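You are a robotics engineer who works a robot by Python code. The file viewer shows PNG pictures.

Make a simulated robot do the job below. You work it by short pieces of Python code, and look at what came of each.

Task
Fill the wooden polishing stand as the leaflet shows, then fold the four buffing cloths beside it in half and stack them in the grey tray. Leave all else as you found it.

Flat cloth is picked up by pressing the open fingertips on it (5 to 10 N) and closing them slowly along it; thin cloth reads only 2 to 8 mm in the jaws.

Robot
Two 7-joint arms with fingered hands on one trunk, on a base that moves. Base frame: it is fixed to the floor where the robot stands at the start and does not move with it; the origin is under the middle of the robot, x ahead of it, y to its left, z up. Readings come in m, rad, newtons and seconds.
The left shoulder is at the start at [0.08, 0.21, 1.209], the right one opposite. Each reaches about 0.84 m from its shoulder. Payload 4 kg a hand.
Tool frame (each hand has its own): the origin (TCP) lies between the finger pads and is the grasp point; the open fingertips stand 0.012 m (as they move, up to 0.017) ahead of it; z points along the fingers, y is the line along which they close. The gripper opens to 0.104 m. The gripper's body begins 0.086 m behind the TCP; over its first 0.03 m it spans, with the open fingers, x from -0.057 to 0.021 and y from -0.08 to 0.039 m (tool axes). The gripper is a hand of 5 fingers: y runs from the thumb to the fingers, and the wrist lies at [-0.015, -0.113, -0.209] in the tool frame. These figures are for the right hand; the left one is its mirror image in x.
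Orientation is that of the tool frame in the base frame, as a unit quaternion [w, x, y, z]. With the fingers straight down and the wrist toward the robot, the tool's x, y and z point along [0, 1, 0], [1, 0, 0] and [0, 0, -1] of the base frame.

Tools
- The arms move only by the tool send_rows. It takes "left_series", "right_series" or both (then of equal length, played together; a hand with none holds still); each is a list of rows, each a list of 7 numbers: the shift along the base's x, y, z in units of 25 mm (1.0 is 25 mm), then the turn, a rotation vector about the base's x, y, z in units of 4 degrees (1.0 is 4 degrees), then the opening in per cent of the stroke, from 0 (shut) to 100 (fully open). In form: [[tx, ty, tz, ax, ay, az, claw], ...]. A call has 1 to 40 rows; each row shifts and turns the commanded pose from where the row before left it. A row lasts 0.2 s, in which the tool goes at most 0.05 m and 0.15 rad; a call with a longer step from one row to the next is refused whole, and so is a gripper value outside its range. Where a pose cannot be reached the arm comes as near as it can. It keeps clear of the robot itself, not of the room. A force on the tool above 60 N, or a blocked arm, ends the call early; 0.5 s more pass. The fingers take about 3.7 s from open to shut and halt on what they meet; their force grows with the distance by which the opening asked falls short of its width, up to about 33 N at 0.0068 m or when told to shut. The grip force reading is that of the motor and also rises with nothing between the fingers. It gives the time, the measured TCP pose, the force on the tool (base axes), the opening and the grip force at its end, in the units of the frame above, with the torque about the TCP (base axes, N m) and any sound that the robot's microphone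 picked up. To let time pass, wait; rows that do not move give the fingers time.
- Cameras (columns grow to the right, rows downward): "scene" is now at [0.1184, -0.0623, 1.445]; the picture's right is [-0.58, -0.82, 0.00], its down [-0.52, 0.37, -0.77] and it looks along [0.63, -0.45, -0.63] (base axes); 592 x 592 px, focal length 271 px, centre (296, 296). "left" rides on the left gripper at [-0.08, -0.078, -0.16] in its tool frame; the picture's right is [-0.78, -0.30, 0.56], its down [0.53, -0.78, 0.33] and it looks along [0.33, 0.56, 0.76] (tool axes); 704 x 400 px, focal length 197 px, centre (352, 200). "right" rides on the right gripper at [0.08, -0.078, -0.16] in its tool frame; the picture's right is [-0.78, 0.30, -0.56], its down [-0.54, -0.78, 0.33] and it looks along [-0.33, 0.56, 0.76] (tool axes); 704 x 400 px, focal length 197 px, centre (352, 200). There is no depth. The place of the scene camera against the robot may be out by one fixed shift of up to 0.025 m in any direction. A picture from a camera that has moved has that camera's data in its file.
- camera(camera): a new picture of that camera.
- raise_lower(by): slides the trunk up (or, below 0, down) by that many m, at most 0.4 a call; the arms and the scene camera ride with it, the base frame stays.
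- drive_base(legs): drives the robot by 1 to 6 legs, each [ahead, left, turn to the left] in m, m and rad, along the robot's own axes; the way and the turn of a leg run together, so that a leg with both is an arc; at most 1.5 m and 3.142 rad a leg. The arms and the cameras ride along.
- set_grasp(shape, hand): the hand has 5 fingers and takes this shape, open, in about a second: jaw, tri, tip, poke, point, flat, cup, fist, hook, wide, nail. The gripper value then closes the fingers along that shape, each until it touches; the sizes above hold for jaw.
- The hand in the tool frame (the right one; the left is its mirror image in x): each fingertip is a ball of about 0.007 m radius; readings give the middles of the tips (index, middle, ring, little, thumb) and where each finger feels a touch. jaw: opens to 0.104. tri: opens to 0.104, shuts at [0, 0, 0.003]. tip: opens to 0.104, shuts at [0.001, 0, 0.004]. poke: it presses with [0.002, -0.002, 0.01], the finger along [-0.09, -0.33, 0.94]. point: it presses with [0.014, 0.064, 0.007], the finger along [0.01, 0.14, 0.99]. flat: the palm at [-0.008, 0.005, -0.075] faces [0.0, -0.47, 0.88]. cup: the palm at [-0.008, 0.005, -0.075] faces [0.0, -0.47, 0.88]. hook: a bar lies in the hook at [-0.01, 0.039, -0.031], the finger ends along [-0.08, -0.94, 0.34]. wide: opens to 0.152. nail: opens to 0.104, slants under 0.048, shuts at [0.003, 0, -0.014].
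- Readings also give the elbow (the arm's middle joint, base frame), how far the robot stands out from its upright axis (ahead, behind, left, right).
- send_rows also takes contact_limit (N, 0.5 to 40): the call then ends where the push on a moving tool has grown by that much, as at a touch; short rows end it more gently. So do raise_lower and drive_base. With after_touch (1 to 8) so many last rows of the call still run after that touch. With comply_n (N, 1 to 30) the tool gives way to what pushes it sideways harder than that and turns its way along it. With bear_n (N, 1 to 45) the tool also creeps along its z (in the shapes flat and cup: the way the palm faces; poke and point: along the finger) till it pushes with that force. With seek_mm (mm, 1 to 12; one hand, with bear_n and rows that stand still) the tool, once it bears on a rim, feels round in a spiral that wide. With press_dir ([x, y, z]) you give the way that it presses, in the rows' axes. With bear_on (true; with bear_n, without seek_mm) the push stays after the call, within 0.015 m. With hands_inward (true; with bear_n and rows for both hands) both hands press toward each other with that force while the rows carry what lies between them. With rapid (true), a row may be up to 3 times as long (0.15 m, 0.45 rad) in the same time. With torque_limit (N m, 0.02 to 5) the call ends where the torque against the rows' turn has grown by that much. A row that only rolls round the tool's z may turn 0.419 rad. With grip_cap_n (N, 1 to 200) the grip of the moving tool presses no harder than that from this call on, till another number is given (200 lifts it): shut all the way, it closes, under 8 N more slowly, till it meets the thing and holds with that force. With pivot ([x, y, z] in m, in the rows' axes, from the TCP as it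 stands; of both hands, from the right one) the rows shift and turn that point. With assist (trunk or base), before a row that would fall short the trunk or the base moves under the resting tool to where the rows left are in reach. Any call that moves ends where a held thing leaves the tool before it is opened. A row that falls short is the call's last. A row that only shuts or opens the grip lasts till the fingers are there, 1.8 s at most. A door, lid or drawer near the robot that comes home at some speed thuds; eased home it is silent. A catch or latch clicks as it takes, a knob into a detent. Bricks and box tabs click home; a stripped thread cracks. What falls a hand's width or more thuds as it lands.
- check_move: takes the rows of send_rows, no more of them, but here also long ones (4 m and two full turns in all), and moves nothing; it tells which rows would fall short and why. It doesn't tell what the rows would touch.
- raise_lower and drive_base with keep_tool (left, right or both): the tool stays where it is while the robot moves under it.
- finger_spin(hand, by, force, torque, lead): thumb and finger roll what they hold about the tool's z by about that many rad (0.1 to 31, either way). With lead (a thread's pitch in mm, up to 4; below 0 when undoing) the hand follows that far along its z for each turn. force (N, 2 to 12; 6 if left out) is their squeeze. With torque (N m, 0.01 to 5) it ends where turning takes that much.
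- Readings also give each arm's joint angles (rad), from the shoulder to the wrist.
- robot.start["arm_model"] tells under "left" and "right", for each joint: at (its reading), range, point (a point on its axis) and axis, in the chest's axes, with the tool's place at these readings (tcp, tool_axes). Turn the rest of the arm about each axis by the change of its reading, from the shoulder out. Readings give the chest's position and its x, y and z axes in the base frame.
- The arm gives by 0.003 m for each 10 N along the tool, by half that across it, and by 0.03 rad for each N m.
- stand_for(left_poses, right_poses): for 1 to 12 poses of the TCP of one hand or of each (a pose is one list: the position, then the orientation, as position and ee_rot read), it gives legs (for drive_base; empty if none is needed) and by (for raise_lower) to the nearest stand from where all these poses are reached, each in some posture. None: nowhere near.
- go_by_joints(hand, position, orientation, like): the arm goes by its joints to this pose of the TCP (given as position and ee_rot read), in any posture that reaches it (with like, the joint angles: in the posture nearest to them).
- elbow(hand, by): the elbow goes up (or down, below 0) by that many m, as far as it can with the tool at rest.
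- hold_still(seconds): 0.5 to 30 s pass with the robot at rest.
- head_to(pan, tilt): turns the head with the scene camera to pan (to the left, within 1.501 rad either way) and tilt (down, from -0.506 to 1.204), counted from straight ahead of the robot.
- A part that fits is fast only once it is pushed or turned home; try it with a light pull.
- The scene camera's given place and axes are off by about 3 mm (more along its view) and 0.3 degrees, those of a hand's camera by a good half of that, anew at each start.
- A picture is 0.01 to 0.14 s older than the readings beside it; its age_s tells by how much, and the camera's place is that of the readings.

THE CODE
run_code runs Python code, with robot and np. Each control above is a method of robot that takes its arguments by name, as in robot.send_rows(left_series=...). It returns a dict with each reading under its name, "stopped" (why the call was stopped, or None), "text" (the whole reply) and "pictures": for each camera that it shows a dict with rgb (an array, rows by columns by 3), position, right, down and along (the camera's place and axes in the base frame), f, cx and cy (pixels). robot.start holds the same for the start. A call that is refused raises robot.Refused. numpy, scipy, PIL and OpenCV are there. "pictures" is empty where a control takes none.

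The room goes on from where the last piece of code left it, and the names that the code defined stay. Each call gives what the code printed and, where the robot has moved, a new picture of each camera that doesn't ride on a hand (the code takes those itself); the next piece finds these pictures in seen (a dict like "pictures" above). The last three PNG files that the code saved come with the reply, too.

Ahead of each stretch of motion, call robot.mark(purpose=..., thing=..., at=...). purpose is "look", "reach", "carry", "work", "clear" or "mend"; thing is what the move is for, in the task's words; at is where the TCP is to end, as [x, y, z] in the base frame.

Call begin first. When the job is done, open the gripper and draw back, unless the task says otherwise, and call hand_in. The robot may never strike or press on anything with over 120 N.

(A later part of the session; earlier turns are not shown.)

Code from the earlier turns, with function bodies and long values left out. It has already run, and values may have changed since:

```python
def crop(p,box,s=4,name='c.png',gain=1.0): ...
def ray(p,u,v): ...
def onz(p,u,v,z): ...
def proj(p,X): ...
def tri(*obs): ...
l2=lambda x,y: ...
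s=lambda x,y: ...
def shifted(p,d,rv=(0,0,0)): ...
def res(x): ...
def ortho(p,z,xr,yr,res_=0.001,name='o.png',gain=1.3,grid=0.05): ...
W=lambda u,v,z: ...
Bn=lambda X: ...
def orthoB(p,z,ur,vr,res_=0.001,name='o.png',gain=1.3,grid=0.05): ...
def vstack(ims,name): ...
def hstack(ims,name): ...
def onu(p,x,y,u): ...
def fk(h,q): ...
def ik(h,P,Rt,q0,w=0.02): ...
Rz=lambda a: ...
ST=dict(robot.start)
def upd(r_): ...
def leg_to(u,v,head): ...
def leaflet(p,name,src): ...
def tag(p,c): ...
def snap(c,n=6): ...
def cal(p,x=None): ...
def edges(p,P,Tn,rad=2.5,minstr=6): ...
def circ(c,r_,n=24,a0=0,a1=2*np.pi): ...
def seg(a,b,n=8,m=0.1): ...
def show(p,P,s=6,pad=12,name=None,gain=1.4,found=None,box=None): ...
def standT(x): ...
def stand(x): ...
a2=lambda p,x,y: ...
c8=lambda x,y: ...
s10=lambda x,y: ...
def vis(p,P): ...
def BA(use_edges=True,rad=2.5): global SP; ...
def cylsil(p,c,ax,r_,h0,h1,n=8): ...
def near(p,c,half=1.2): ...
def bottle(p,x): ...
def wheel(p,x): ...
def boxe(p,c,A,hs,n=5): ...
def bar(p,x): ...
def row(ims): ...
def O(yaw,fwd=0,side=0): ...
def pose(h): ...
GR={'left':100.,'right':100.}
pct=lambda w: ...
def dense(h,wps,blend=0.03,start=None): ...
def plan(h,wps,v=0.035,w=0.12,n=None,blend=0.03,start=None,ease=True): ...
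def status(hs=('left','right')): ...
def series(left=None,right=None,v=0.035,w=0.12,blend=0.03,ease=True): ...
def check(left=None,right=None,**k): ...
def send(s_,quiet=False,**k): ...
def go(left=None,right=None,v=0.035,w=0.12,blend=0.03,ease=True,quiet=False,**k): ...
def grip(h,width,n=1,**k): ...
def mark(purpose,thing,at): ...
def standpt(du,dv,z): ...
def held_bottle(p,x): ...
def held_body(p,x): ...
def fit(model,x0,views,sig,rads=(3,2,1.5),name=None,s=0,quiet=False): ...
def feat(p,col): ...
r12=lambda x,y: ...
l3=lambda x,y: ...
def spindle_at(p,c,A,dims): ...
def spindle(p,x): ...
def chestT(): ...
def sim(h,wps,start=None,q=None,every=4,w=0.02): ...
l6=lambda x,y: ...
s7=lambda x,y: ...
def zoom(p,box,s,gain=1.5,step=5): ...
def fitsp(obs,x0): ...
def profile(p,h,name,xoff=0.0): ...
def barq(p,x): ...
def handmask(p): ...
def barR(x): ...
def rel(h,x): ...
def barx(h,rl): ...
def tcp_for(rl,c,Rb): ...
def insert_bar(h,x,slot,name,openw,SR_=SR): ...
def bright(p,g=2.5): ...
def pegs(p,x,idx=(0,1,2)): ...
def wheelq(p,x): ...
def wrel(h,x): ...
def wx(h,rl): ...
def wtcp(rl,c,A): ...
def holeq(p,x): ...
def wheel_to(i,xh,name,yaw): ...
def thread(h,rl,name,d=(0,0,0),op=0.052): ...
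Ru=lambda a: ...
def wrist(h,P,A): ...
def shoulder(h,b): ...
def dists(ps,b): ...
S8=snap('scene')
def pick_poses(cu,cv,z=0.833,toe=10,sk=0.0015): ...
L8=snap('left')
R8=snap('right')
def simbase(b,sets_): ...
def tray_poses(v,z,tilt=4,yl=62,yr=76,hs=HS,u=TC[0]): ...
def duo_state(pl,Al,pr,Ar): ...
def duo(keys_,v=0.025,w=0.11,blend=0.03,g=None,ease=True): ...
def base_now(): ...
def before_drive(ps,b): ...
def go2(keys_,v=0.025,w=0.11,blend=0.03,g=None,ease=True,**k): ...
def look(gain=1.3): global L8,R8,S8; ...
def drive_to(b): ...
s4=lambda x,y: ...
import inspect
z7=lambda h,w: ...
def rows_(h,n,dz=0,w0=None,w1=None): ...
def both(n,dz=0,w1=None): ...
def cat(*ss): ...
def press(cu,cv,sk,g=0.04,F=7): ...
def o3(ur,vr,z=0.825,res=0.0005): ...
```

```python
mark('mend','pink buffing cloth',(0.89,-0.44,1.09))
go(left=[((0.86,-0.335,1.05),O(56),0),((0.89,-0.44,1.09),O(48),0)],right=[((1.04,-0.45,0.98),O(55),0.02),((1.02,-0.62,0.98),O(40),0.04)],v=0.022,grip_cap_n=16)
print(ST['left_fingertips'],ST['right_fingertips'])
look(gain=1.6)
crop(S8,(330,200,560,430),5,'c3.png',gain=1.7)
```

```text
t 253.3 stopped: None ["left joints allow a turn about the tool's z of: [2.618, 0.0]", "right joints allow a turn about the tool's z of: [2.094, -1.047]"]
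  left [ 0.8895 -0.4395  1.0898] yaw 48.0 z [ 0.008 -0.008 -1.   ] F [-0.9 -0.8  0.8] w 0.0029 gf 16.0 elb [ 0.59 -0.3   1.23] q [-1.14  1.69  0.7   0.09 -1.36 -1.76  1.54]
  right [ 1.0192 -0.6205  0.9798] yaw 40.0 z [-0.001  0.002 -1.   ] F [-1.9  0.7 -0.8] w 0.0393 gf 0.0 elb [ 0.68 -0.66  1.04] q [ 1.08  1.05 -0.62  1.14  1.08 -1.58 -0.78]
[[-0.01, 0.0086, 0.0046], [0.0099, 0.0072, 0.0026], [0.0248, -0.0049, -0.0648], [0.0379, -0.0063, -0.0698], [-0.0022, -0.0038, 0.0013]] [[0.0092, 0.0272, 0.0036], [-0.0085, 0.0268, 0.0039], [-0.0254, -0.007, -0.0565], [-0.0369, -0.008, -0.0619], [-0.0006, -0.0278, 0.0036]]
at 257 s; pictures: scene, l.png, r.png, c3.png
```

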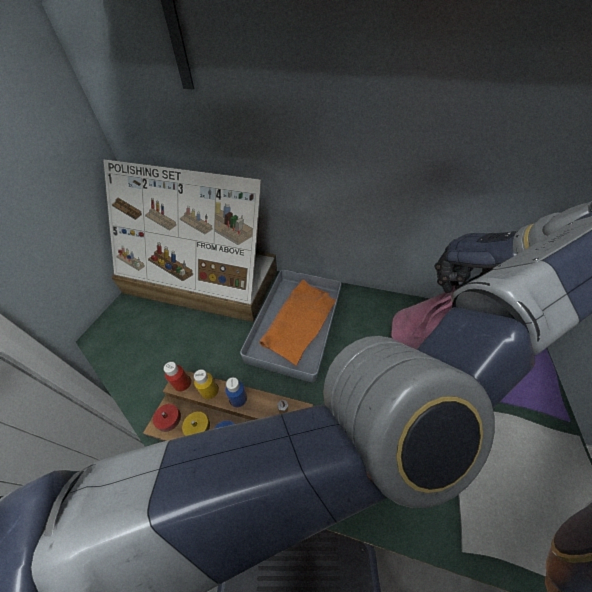

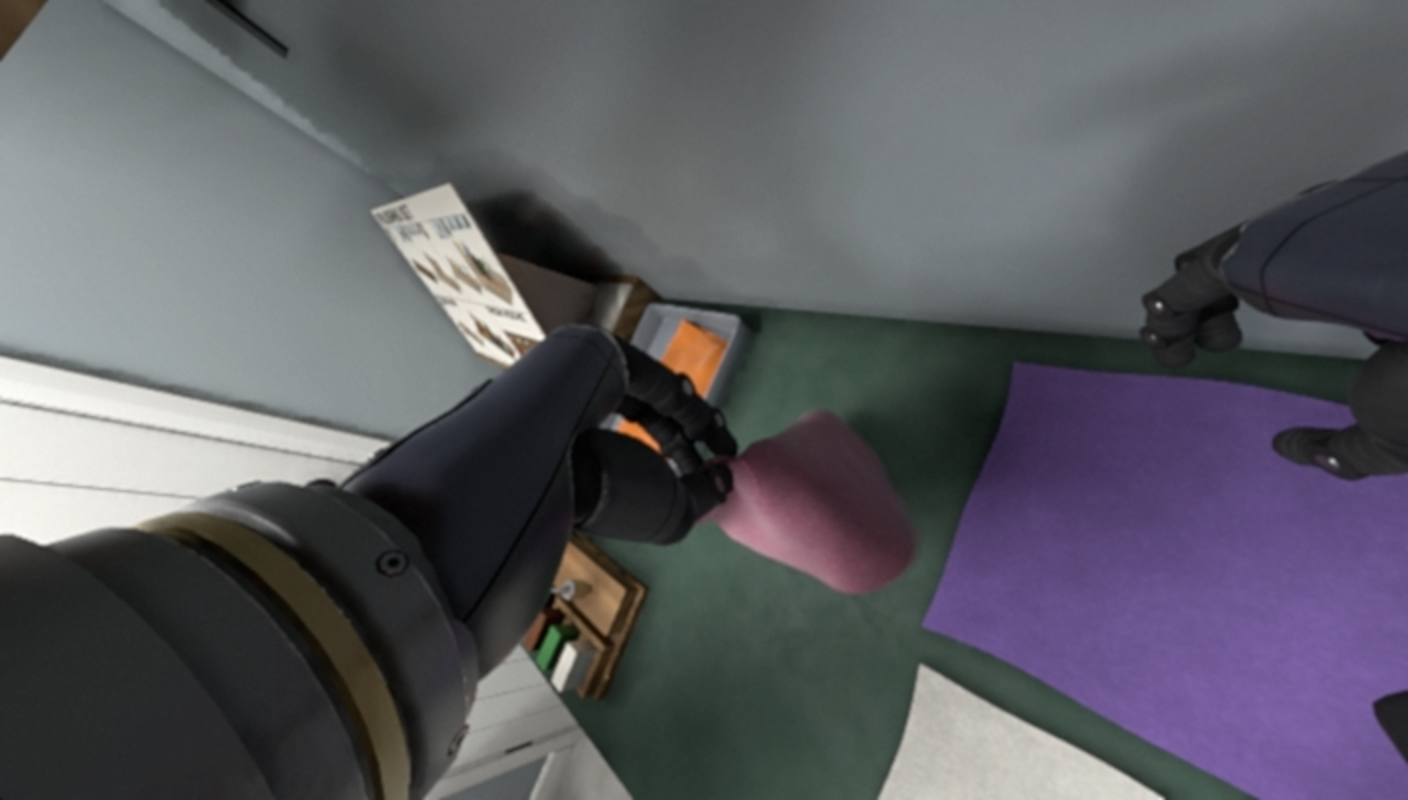

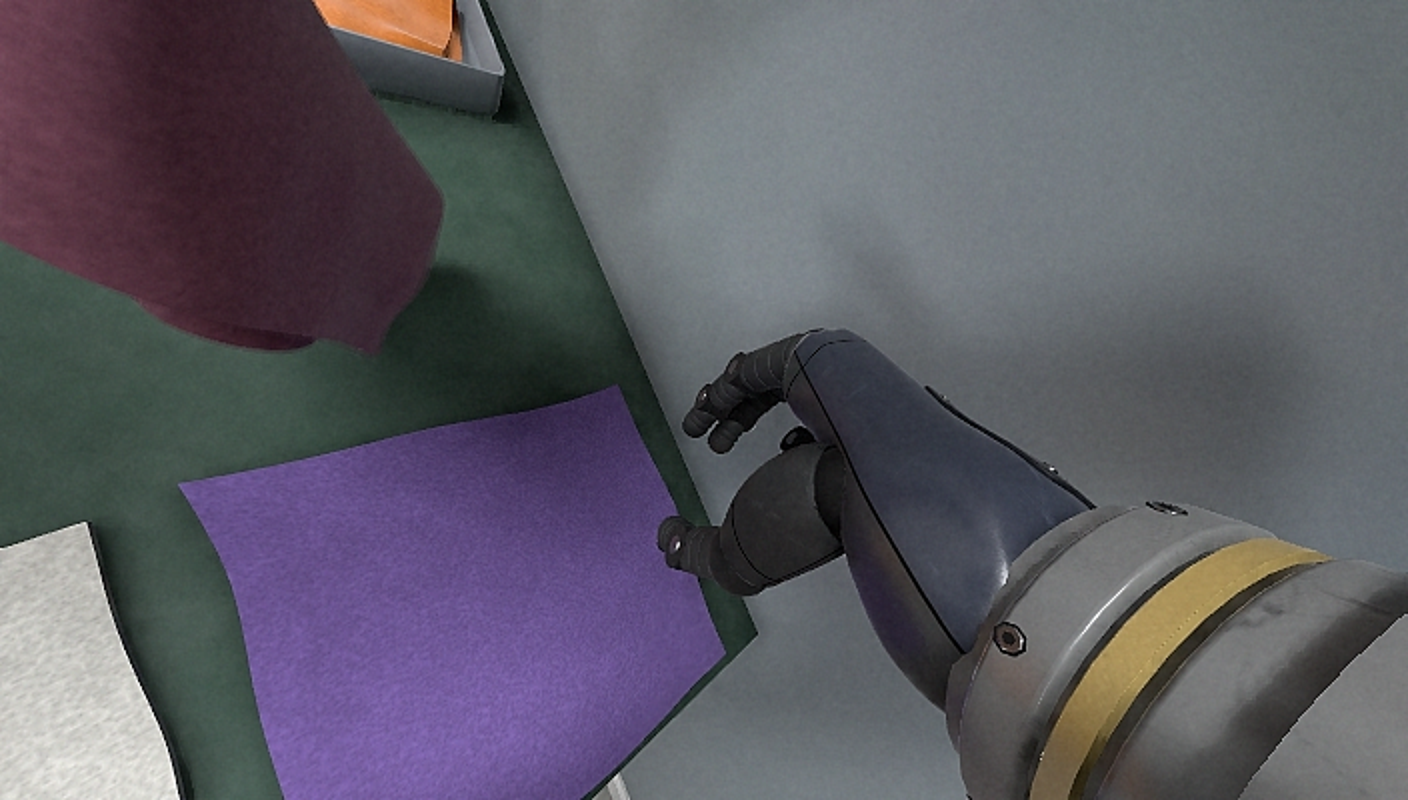

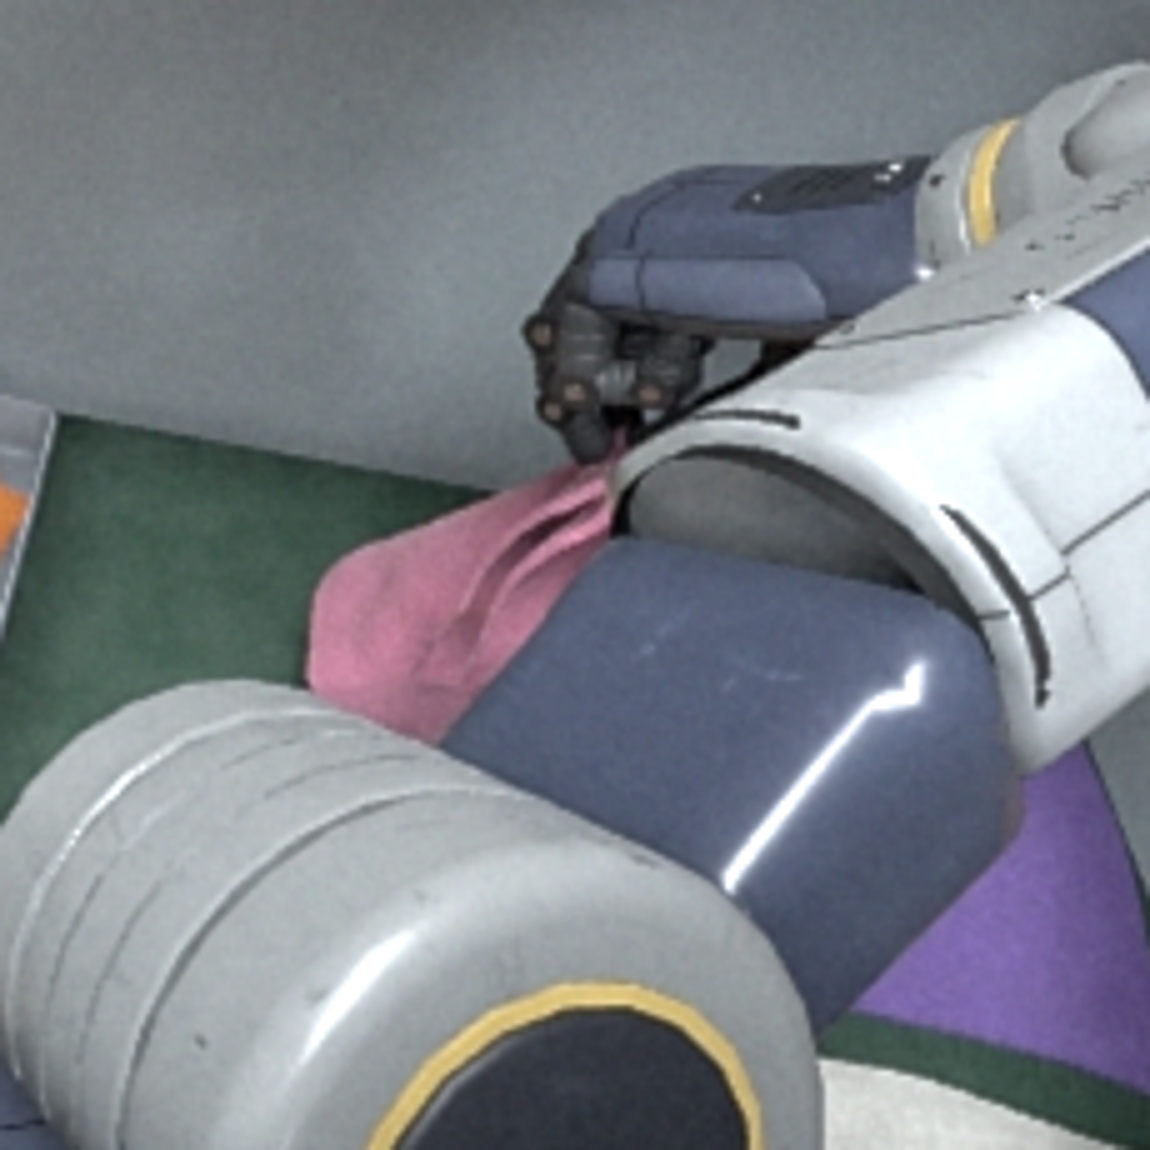

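```python
mark('mend','pink buffing cloth',(0.705,-0.32,0.885))
go(left=[((0.815,-0.405,1.0),O(52),0),((0.745,-0.36,0.925),O(58),0),((0.705,-0.32,0.885),O(62),0)],v=0.018)
print(ST['left_fingertips'])
look(gain=1.5)
o3((0.62,1.02),(-0.54,-0.22),z=0.83,res=0.0005)
```

```text
t 261.1 stopped: None ["left joints allow a turn about the tool's z of: [2.967, -1.745]"]
  left [ 0.7051 -0.3205  0.8858] yaw 61.8 z [-0.006  0.005 -1.   ] F [ 0.3 -0.4  0.8] w 0.0027 gf 15.6 elb [ 0.4  -0.26  0.98] q [-1.8   0.77  0.89  1.41 -1.29 -1.89  1.45]
[[-0.01, 0.0086, 0.0046], [0.0099, 0.0072, 0.0026], [0.0248, -0.0049, -0.0648], [0.0379, -0.0063, -0.0698], [-0.0008, -0.0041, 0.0006]]
at 261 s; pictures: scene, l.png, r.png, o3.png
```

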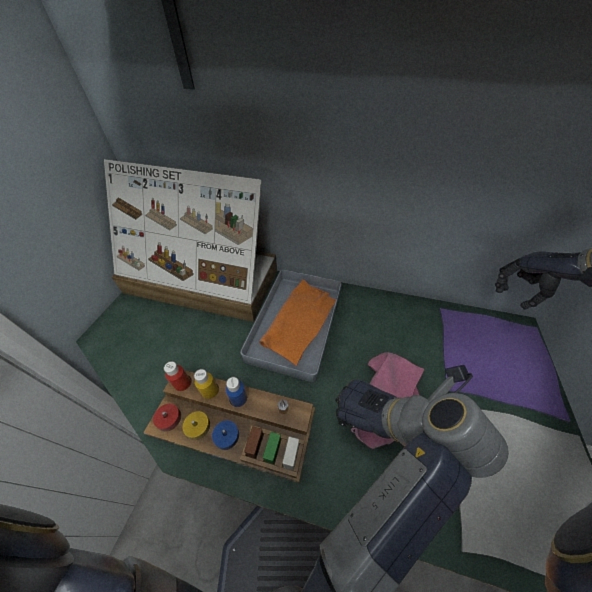

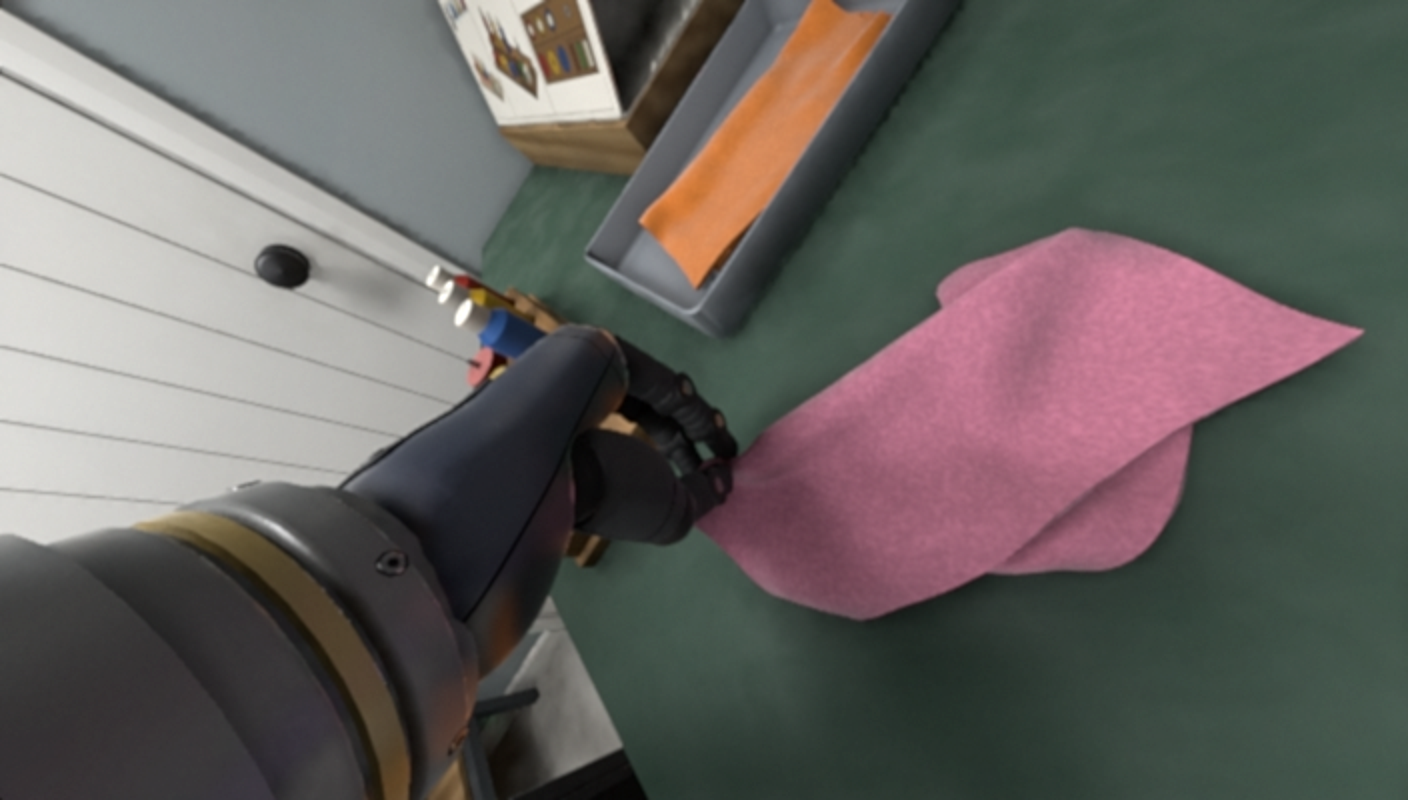

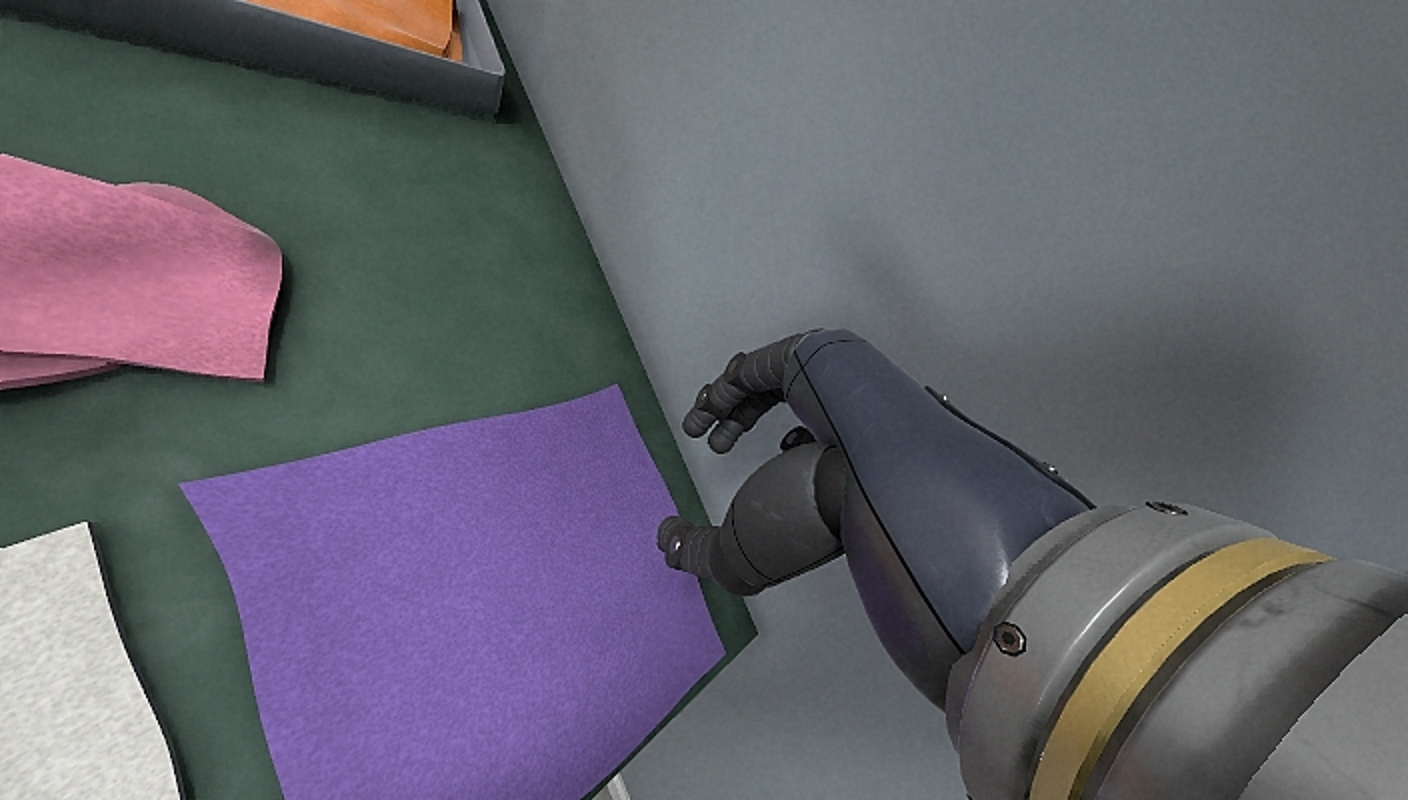

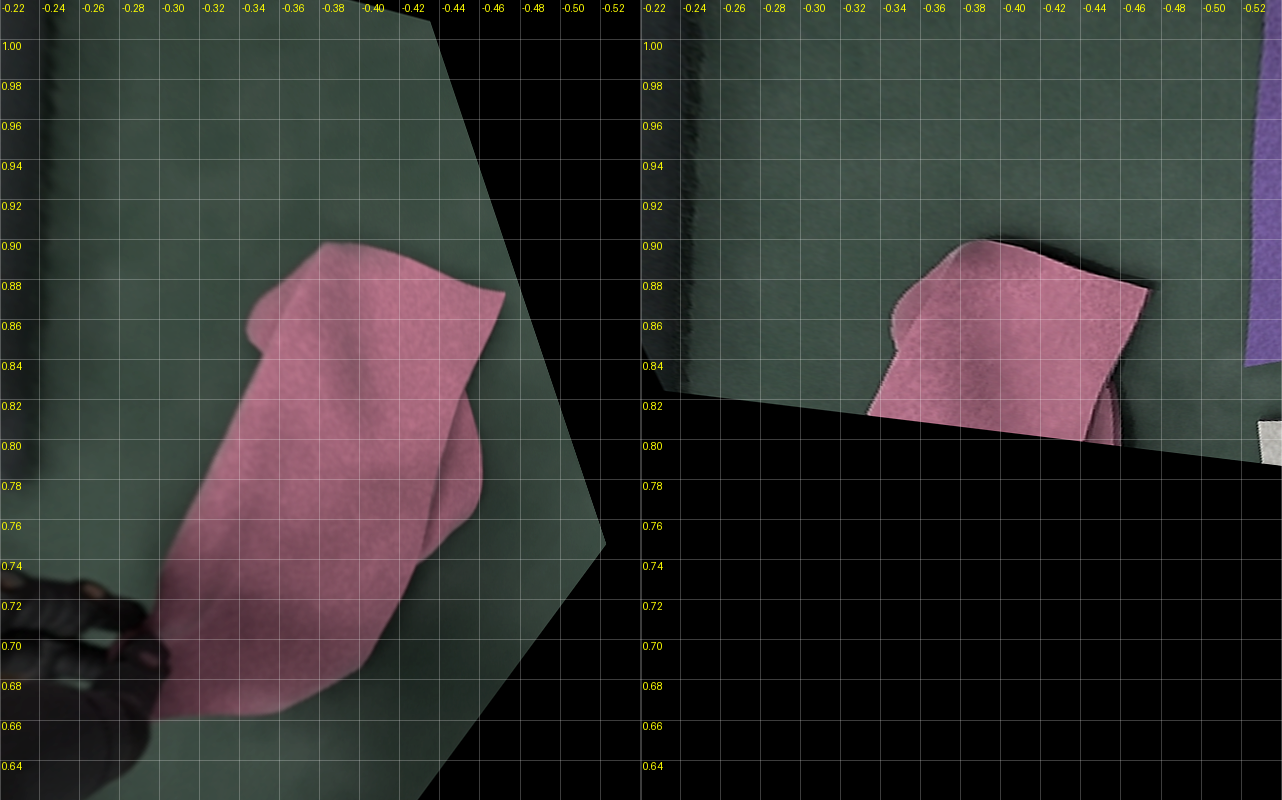

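```python
mark('mend','pink buffing cloth',(0.865,-0.435,0.834))
kw=dict(left=[((0.705,-0.32,0.885),O(40),0)],right=[((0.93,-0.50,0.90),O(46),0.036),((0.868,-0.437,0.862),O(48),0.036),((0.864,-0.434,0.846),O(48),0.036)])
check(**kw)
go(**kw,v=0.025,w=0.07)
look(gain=1.5)
o3((0.72,0.96),(-0.52,-0.28),z=0.827,res=0.0004)
```

```text
10 rows: every row is in reach
left fingertips at the last pose, as now bent (base frame): [[0.59, -0.521, 0.881], [0.581, -0.503, 0.882], [0.564, -0.494, 0.95], [0.558, -0.483, 0.955], [0.575, -0.518, 0.884]]
right fingertips at the last pose, as now bent (base frame): [[0.714, -0.65, 0.842], [0.723, -0.665, 0.842], [0.702, -0.696, 0.902], [0.708, -0.707, 0.908], [0.672, -0.685, 0.843]]
t 264.3 stopped: None ["left joints allow a turn about the tool's z of: [2.618, -2.094]", "right joints allow a turn about the tool's z of: [1.92, -3.142]"]
  left [ 0.7055 -0.3202  0.8848] yaw 40.1 z [-0.006 -0.    -1.   ] F [ 0.6 -0.2 -0.1] w 0.002 gf 15.8 elb [ 0.41 -0.21  0.95] q [-1.76  0.57  0.7   1.59 -1.06 -1.84  1.18]
  right [ 0.8638 -0.4336  0.8465] yaw 47.8 z [-0.003 -0.003 -1.   ] F [ 0.  -1.5  0.2] w 0.0364 gf 0.2 elb [ 0.53 -0.53  0.91] q [ 1.28  0.23 -0.93  1.87  0.67 -1.54 -0.75]
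at 264 s; pictures: scene, l.png, r.png, o3.png
```

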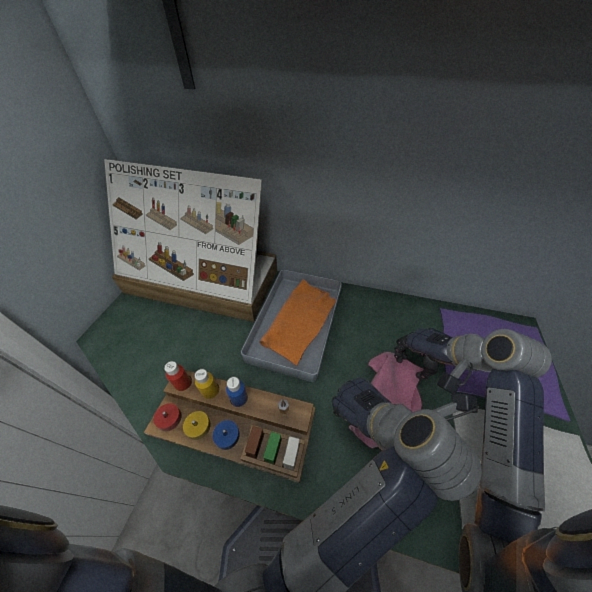

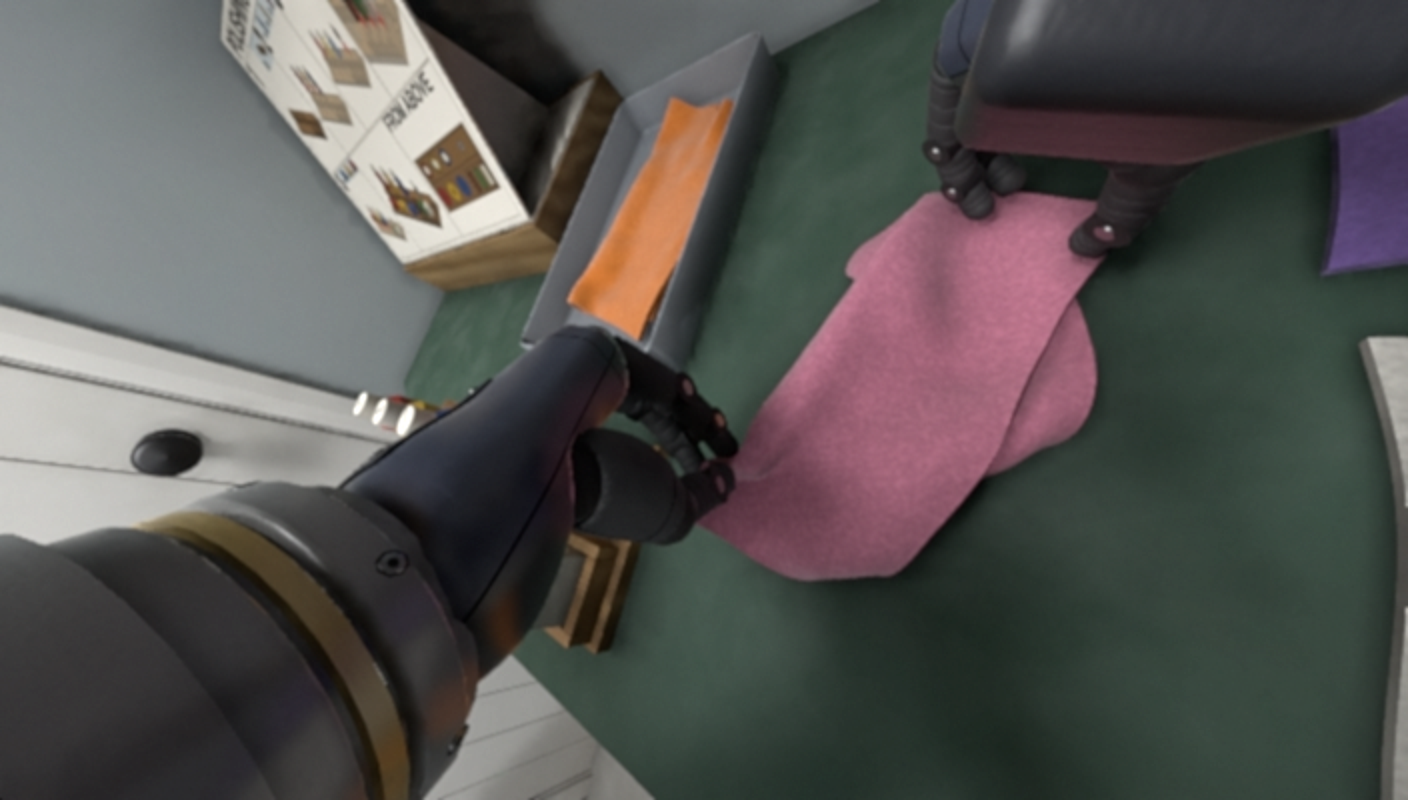

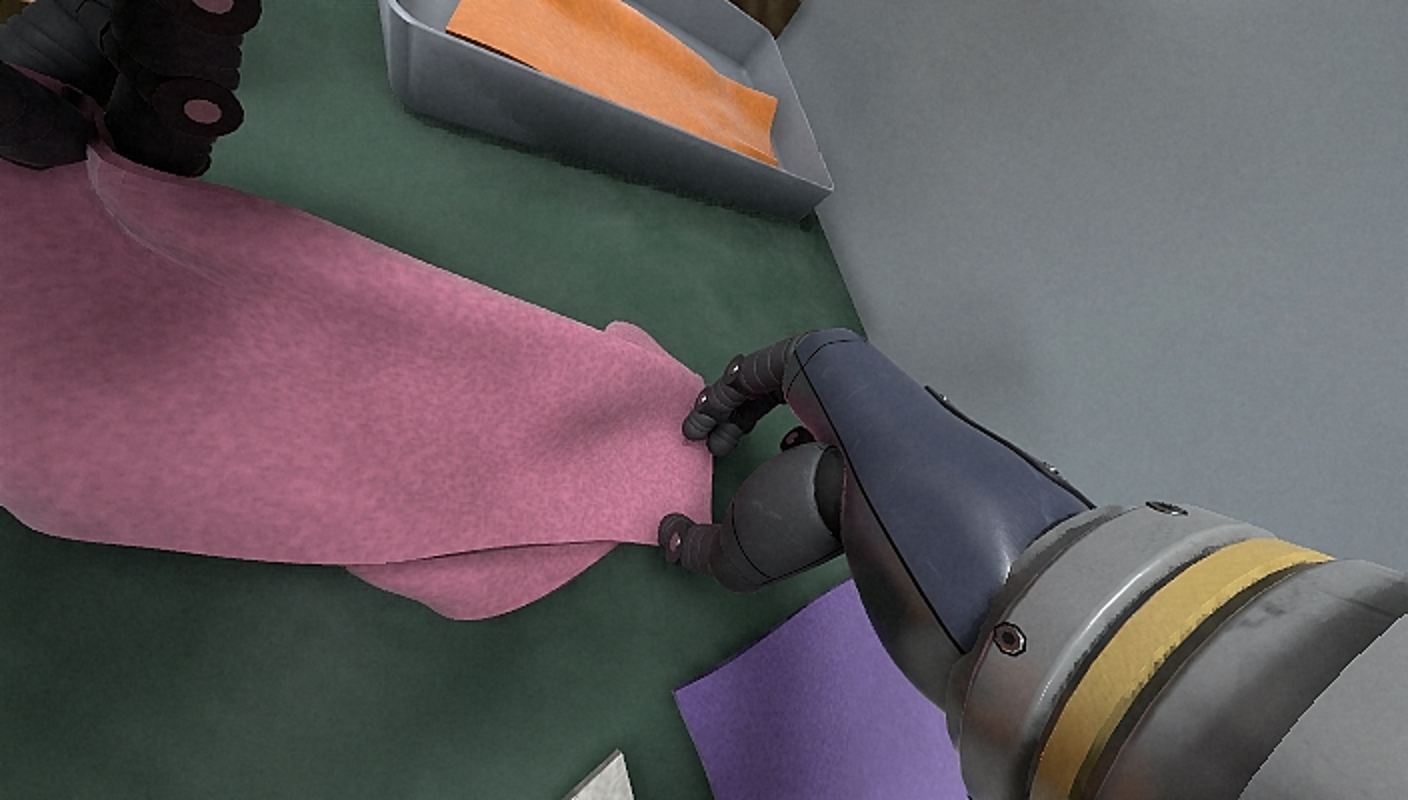

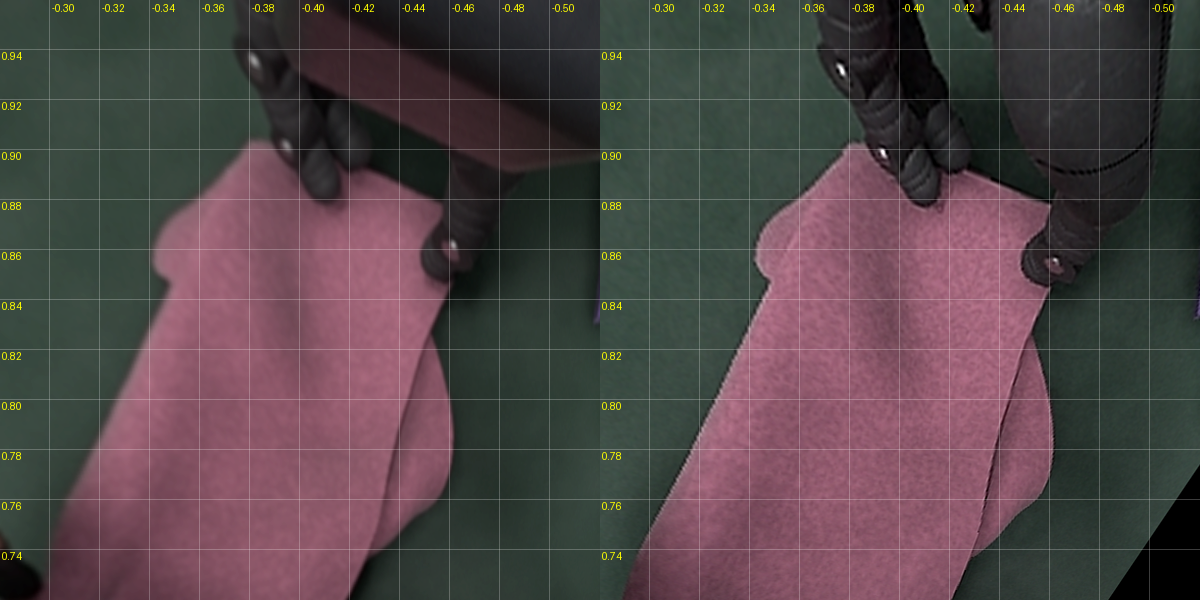

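```python
def shift_rows(h,d,n,w=None):
    D=(W(*d)-W(0,0,0))/0.025/n
    g=GR[h] if w is None else pct(w)
    return [[*map(float,D),0,0,0,g] for i in range(n)]
r=send({'right_series':shift_rows('right',(-0.004,0.002,-0.009),3)+rows_('right',8)},bear_n=7)
print(ST['right_fingertips'])
r=send({'right_series':rows_('right',8,w1=0)+[[0]*7]*2},bear_n=7)
GR['right']=0
print(ST['right_fingertips'])
look(gain=1.5)
```

```text
t 266.8 stopped: None ['left_mean force: [0.78, -0.55, 0.01]', 'right_mean force: [2.93, -1.51, 7.24]', "right joints allow a turn about the tool's z of: [1.92, -3.142]"]
  right [ 0.8617 -0.4326  0.8367] yaw 47.7 z [ 0.009  0.002 -1.   ] F [2.3 0.1 6.4] w 0.0372 gf 0.1 elb [ 0.52 -0.51  0.91] q [ 1.3   0.18 -0.93  1.86  0.65 -1.52 -0.8 ]
[[0.0096, 0.0248, 0.0037], [-0.009, 0.025, 0.0036], [-0.0254, -0.007, -0.0565], [-0.0369, -0.008, -0.0619], [-0.0004, -0.0263, 0.0032]]
t 269.9 stopped: None ['left_mean force: [0.36, -0.74, 0.35]', 'right_mean force: [4.17, -0.22, 6.39]', "right joints allow a turn about the tool's z of: [1.92, -3.142]"]
  right [ 0.8618 -0.4305  0.836 ] yaw 48.0 z [ 0.008  0.007 -1.   ] F [4.6 2.2 7.2] w 0.0105 gf 16.2 elb [ 0.52 -0.51  0.91] q [ 1.29  0.18 -0.93  1.86  0.65 -1.52 -0.81]
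[[0.0091, 0.0134, 0.0039], [-0.0093, 0.0115, 0.0018], [-0.0256, -0.0045, -0.0647], [-0.037, -0.0063, -0.07], [0.0015, -0.0033, 0.0012]]
at 270 s; pictures: scene, l.png, r.png
```

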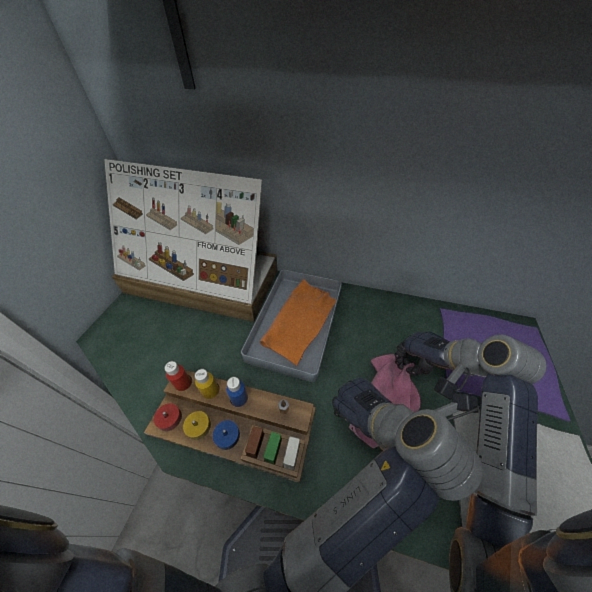

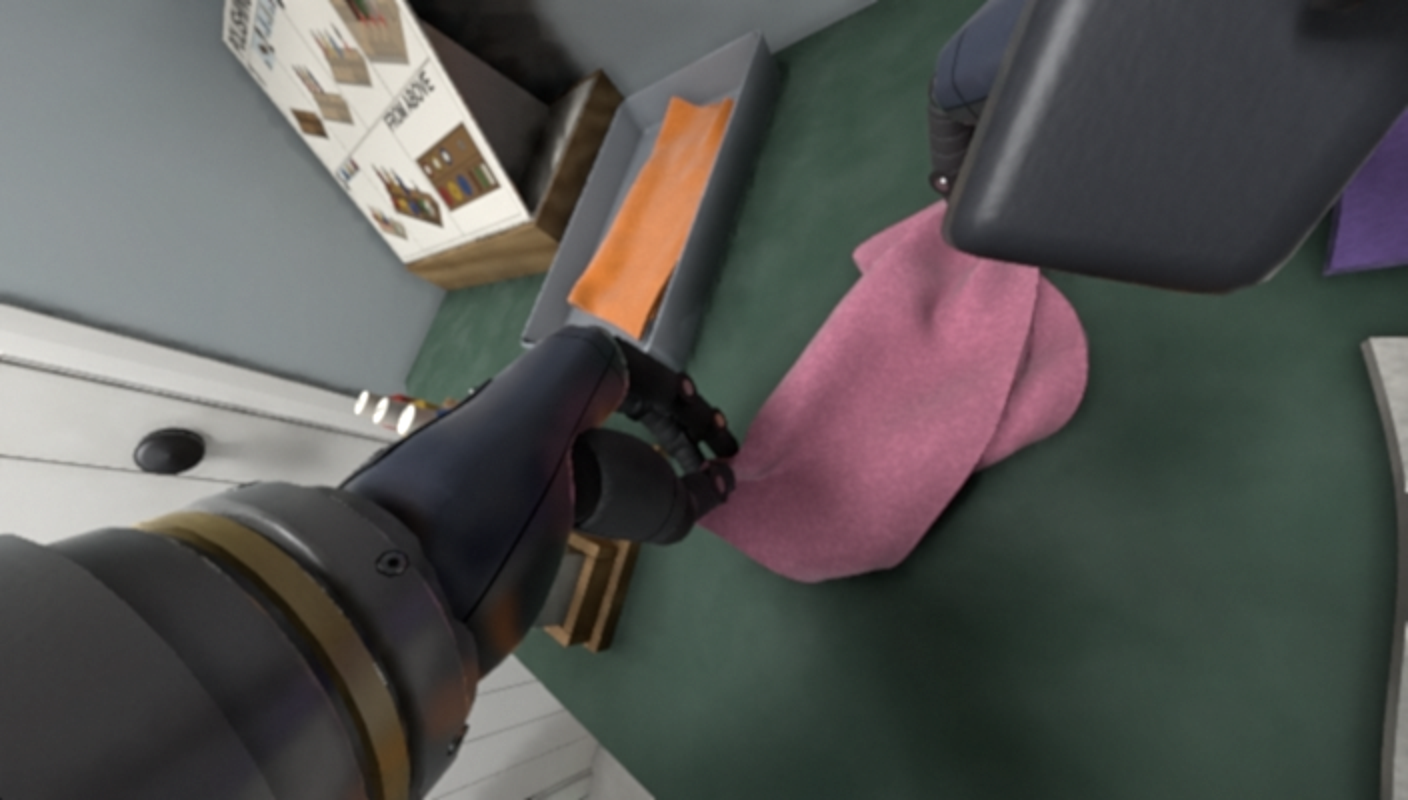

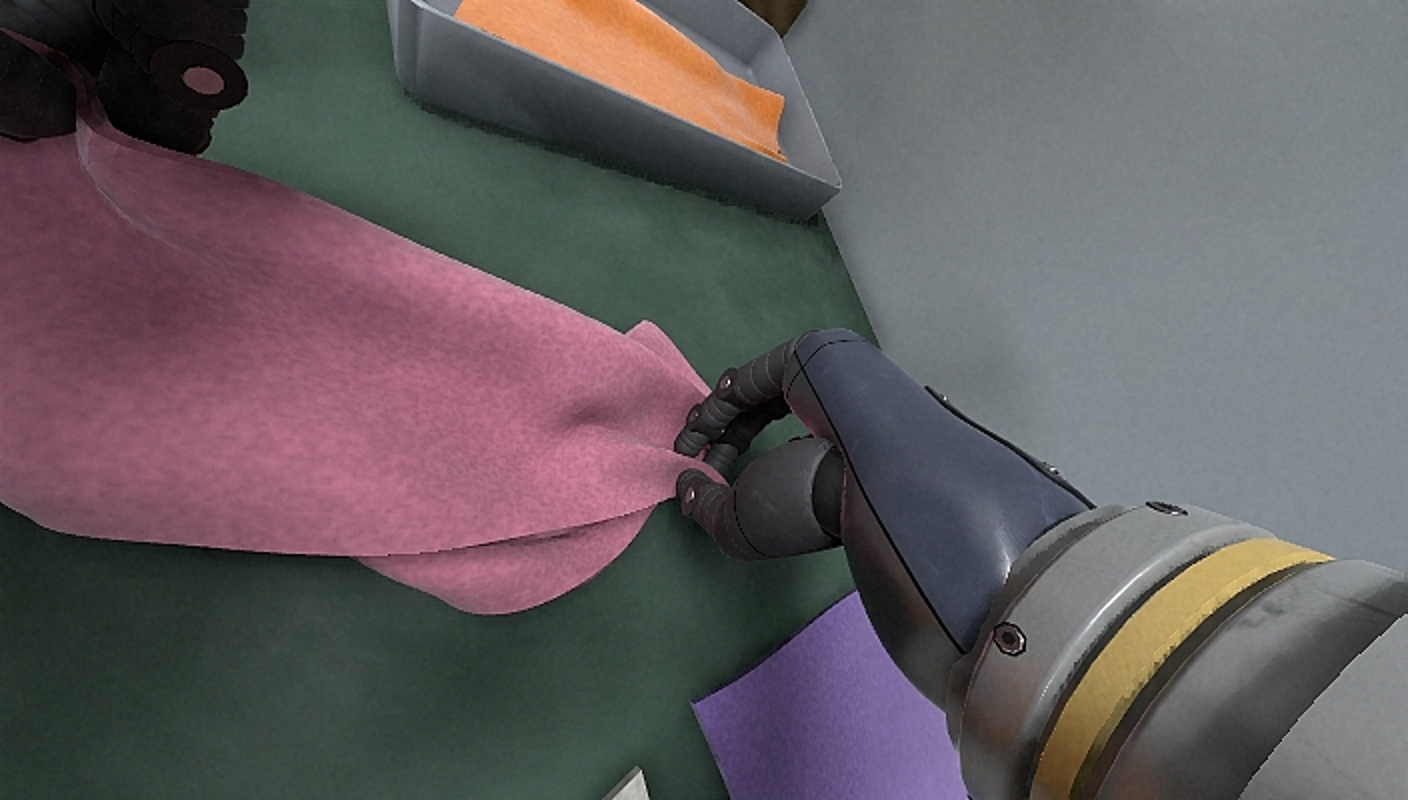

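```python
def pair(L,ang,d,zl,zr,yl,yr):
    a=np.radians(ang)
    return {'left':(np.array([L[0],L[1],zl]),O(yl)),'right':(np.array([L[0]+d*np.cos(a),L[1]+d*np.sin(a),zr]),O(yr))}
mark('mend','pink buffing cloth',(0.92,-0.255,1.06))
go2([pair((0.725,-0.315),-34,0.19,0.93,0.92,41,48),pair((0.79,-0.28),-30,0.19,1.04,1.04,44,52),pair((0.835,-0.215),-27,0.19,1.06,1.06,47,55)],v=0.018)
print(ST['left_fingertips'],ST['right_fingertips'])
look(gain=1.5)
crop(S8,(250,170,520,440),4,'c3.png',gain=1.7)
```

```text
t 274.3 stopped: None ["left joints allow a turn about the tool's z of: [2.443, -1.222]", "right joints allow a turn about the tool's z of: [2.793, -1.396]"]
  left [ 0.8354 -0.2148  1.0599] yaw 46.8 z [ 0.003  0.005 -1.   ] F [-0.  -1.6  0.5] w 0.002 gf 16.2 elb [ 0.52 -0.31  1.07] q [-1.35  1.14  0.76  1.52 -1.41 -1.75  0.6 ]
  right [ 1.0022 -0.3025  1.0555] yaw 55.2 z [-0.007 -0.007 -1.   ] F [-2.2 -1.3 -2.4] w 0.008 gf 15.9 elb [ 0.77 -0.55  1.08] q [ 0.52  1.16 -0.7   1.37  1.02 -1.61 -0.25]
[[-0.01, 0.0086, 0.0046], [0.0079, 0.0071, 0.0027], [0.0248, -0.0049, -0.0648], [0.0379, -0.0063, -0.0698], [-0.0017, -0.0045, 0.0019]] [[0.0082, 0.0115, 0.0032], [-0.0085, 0.0112, 0.0029], [-0.0256, -0.0045, -0.0647], [-0.037, -0.0063, -0.07], [0.0009, -0.0047, 0.0011]]
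at 275 s; pictures: scene, l.png, r.png, c3.png
```

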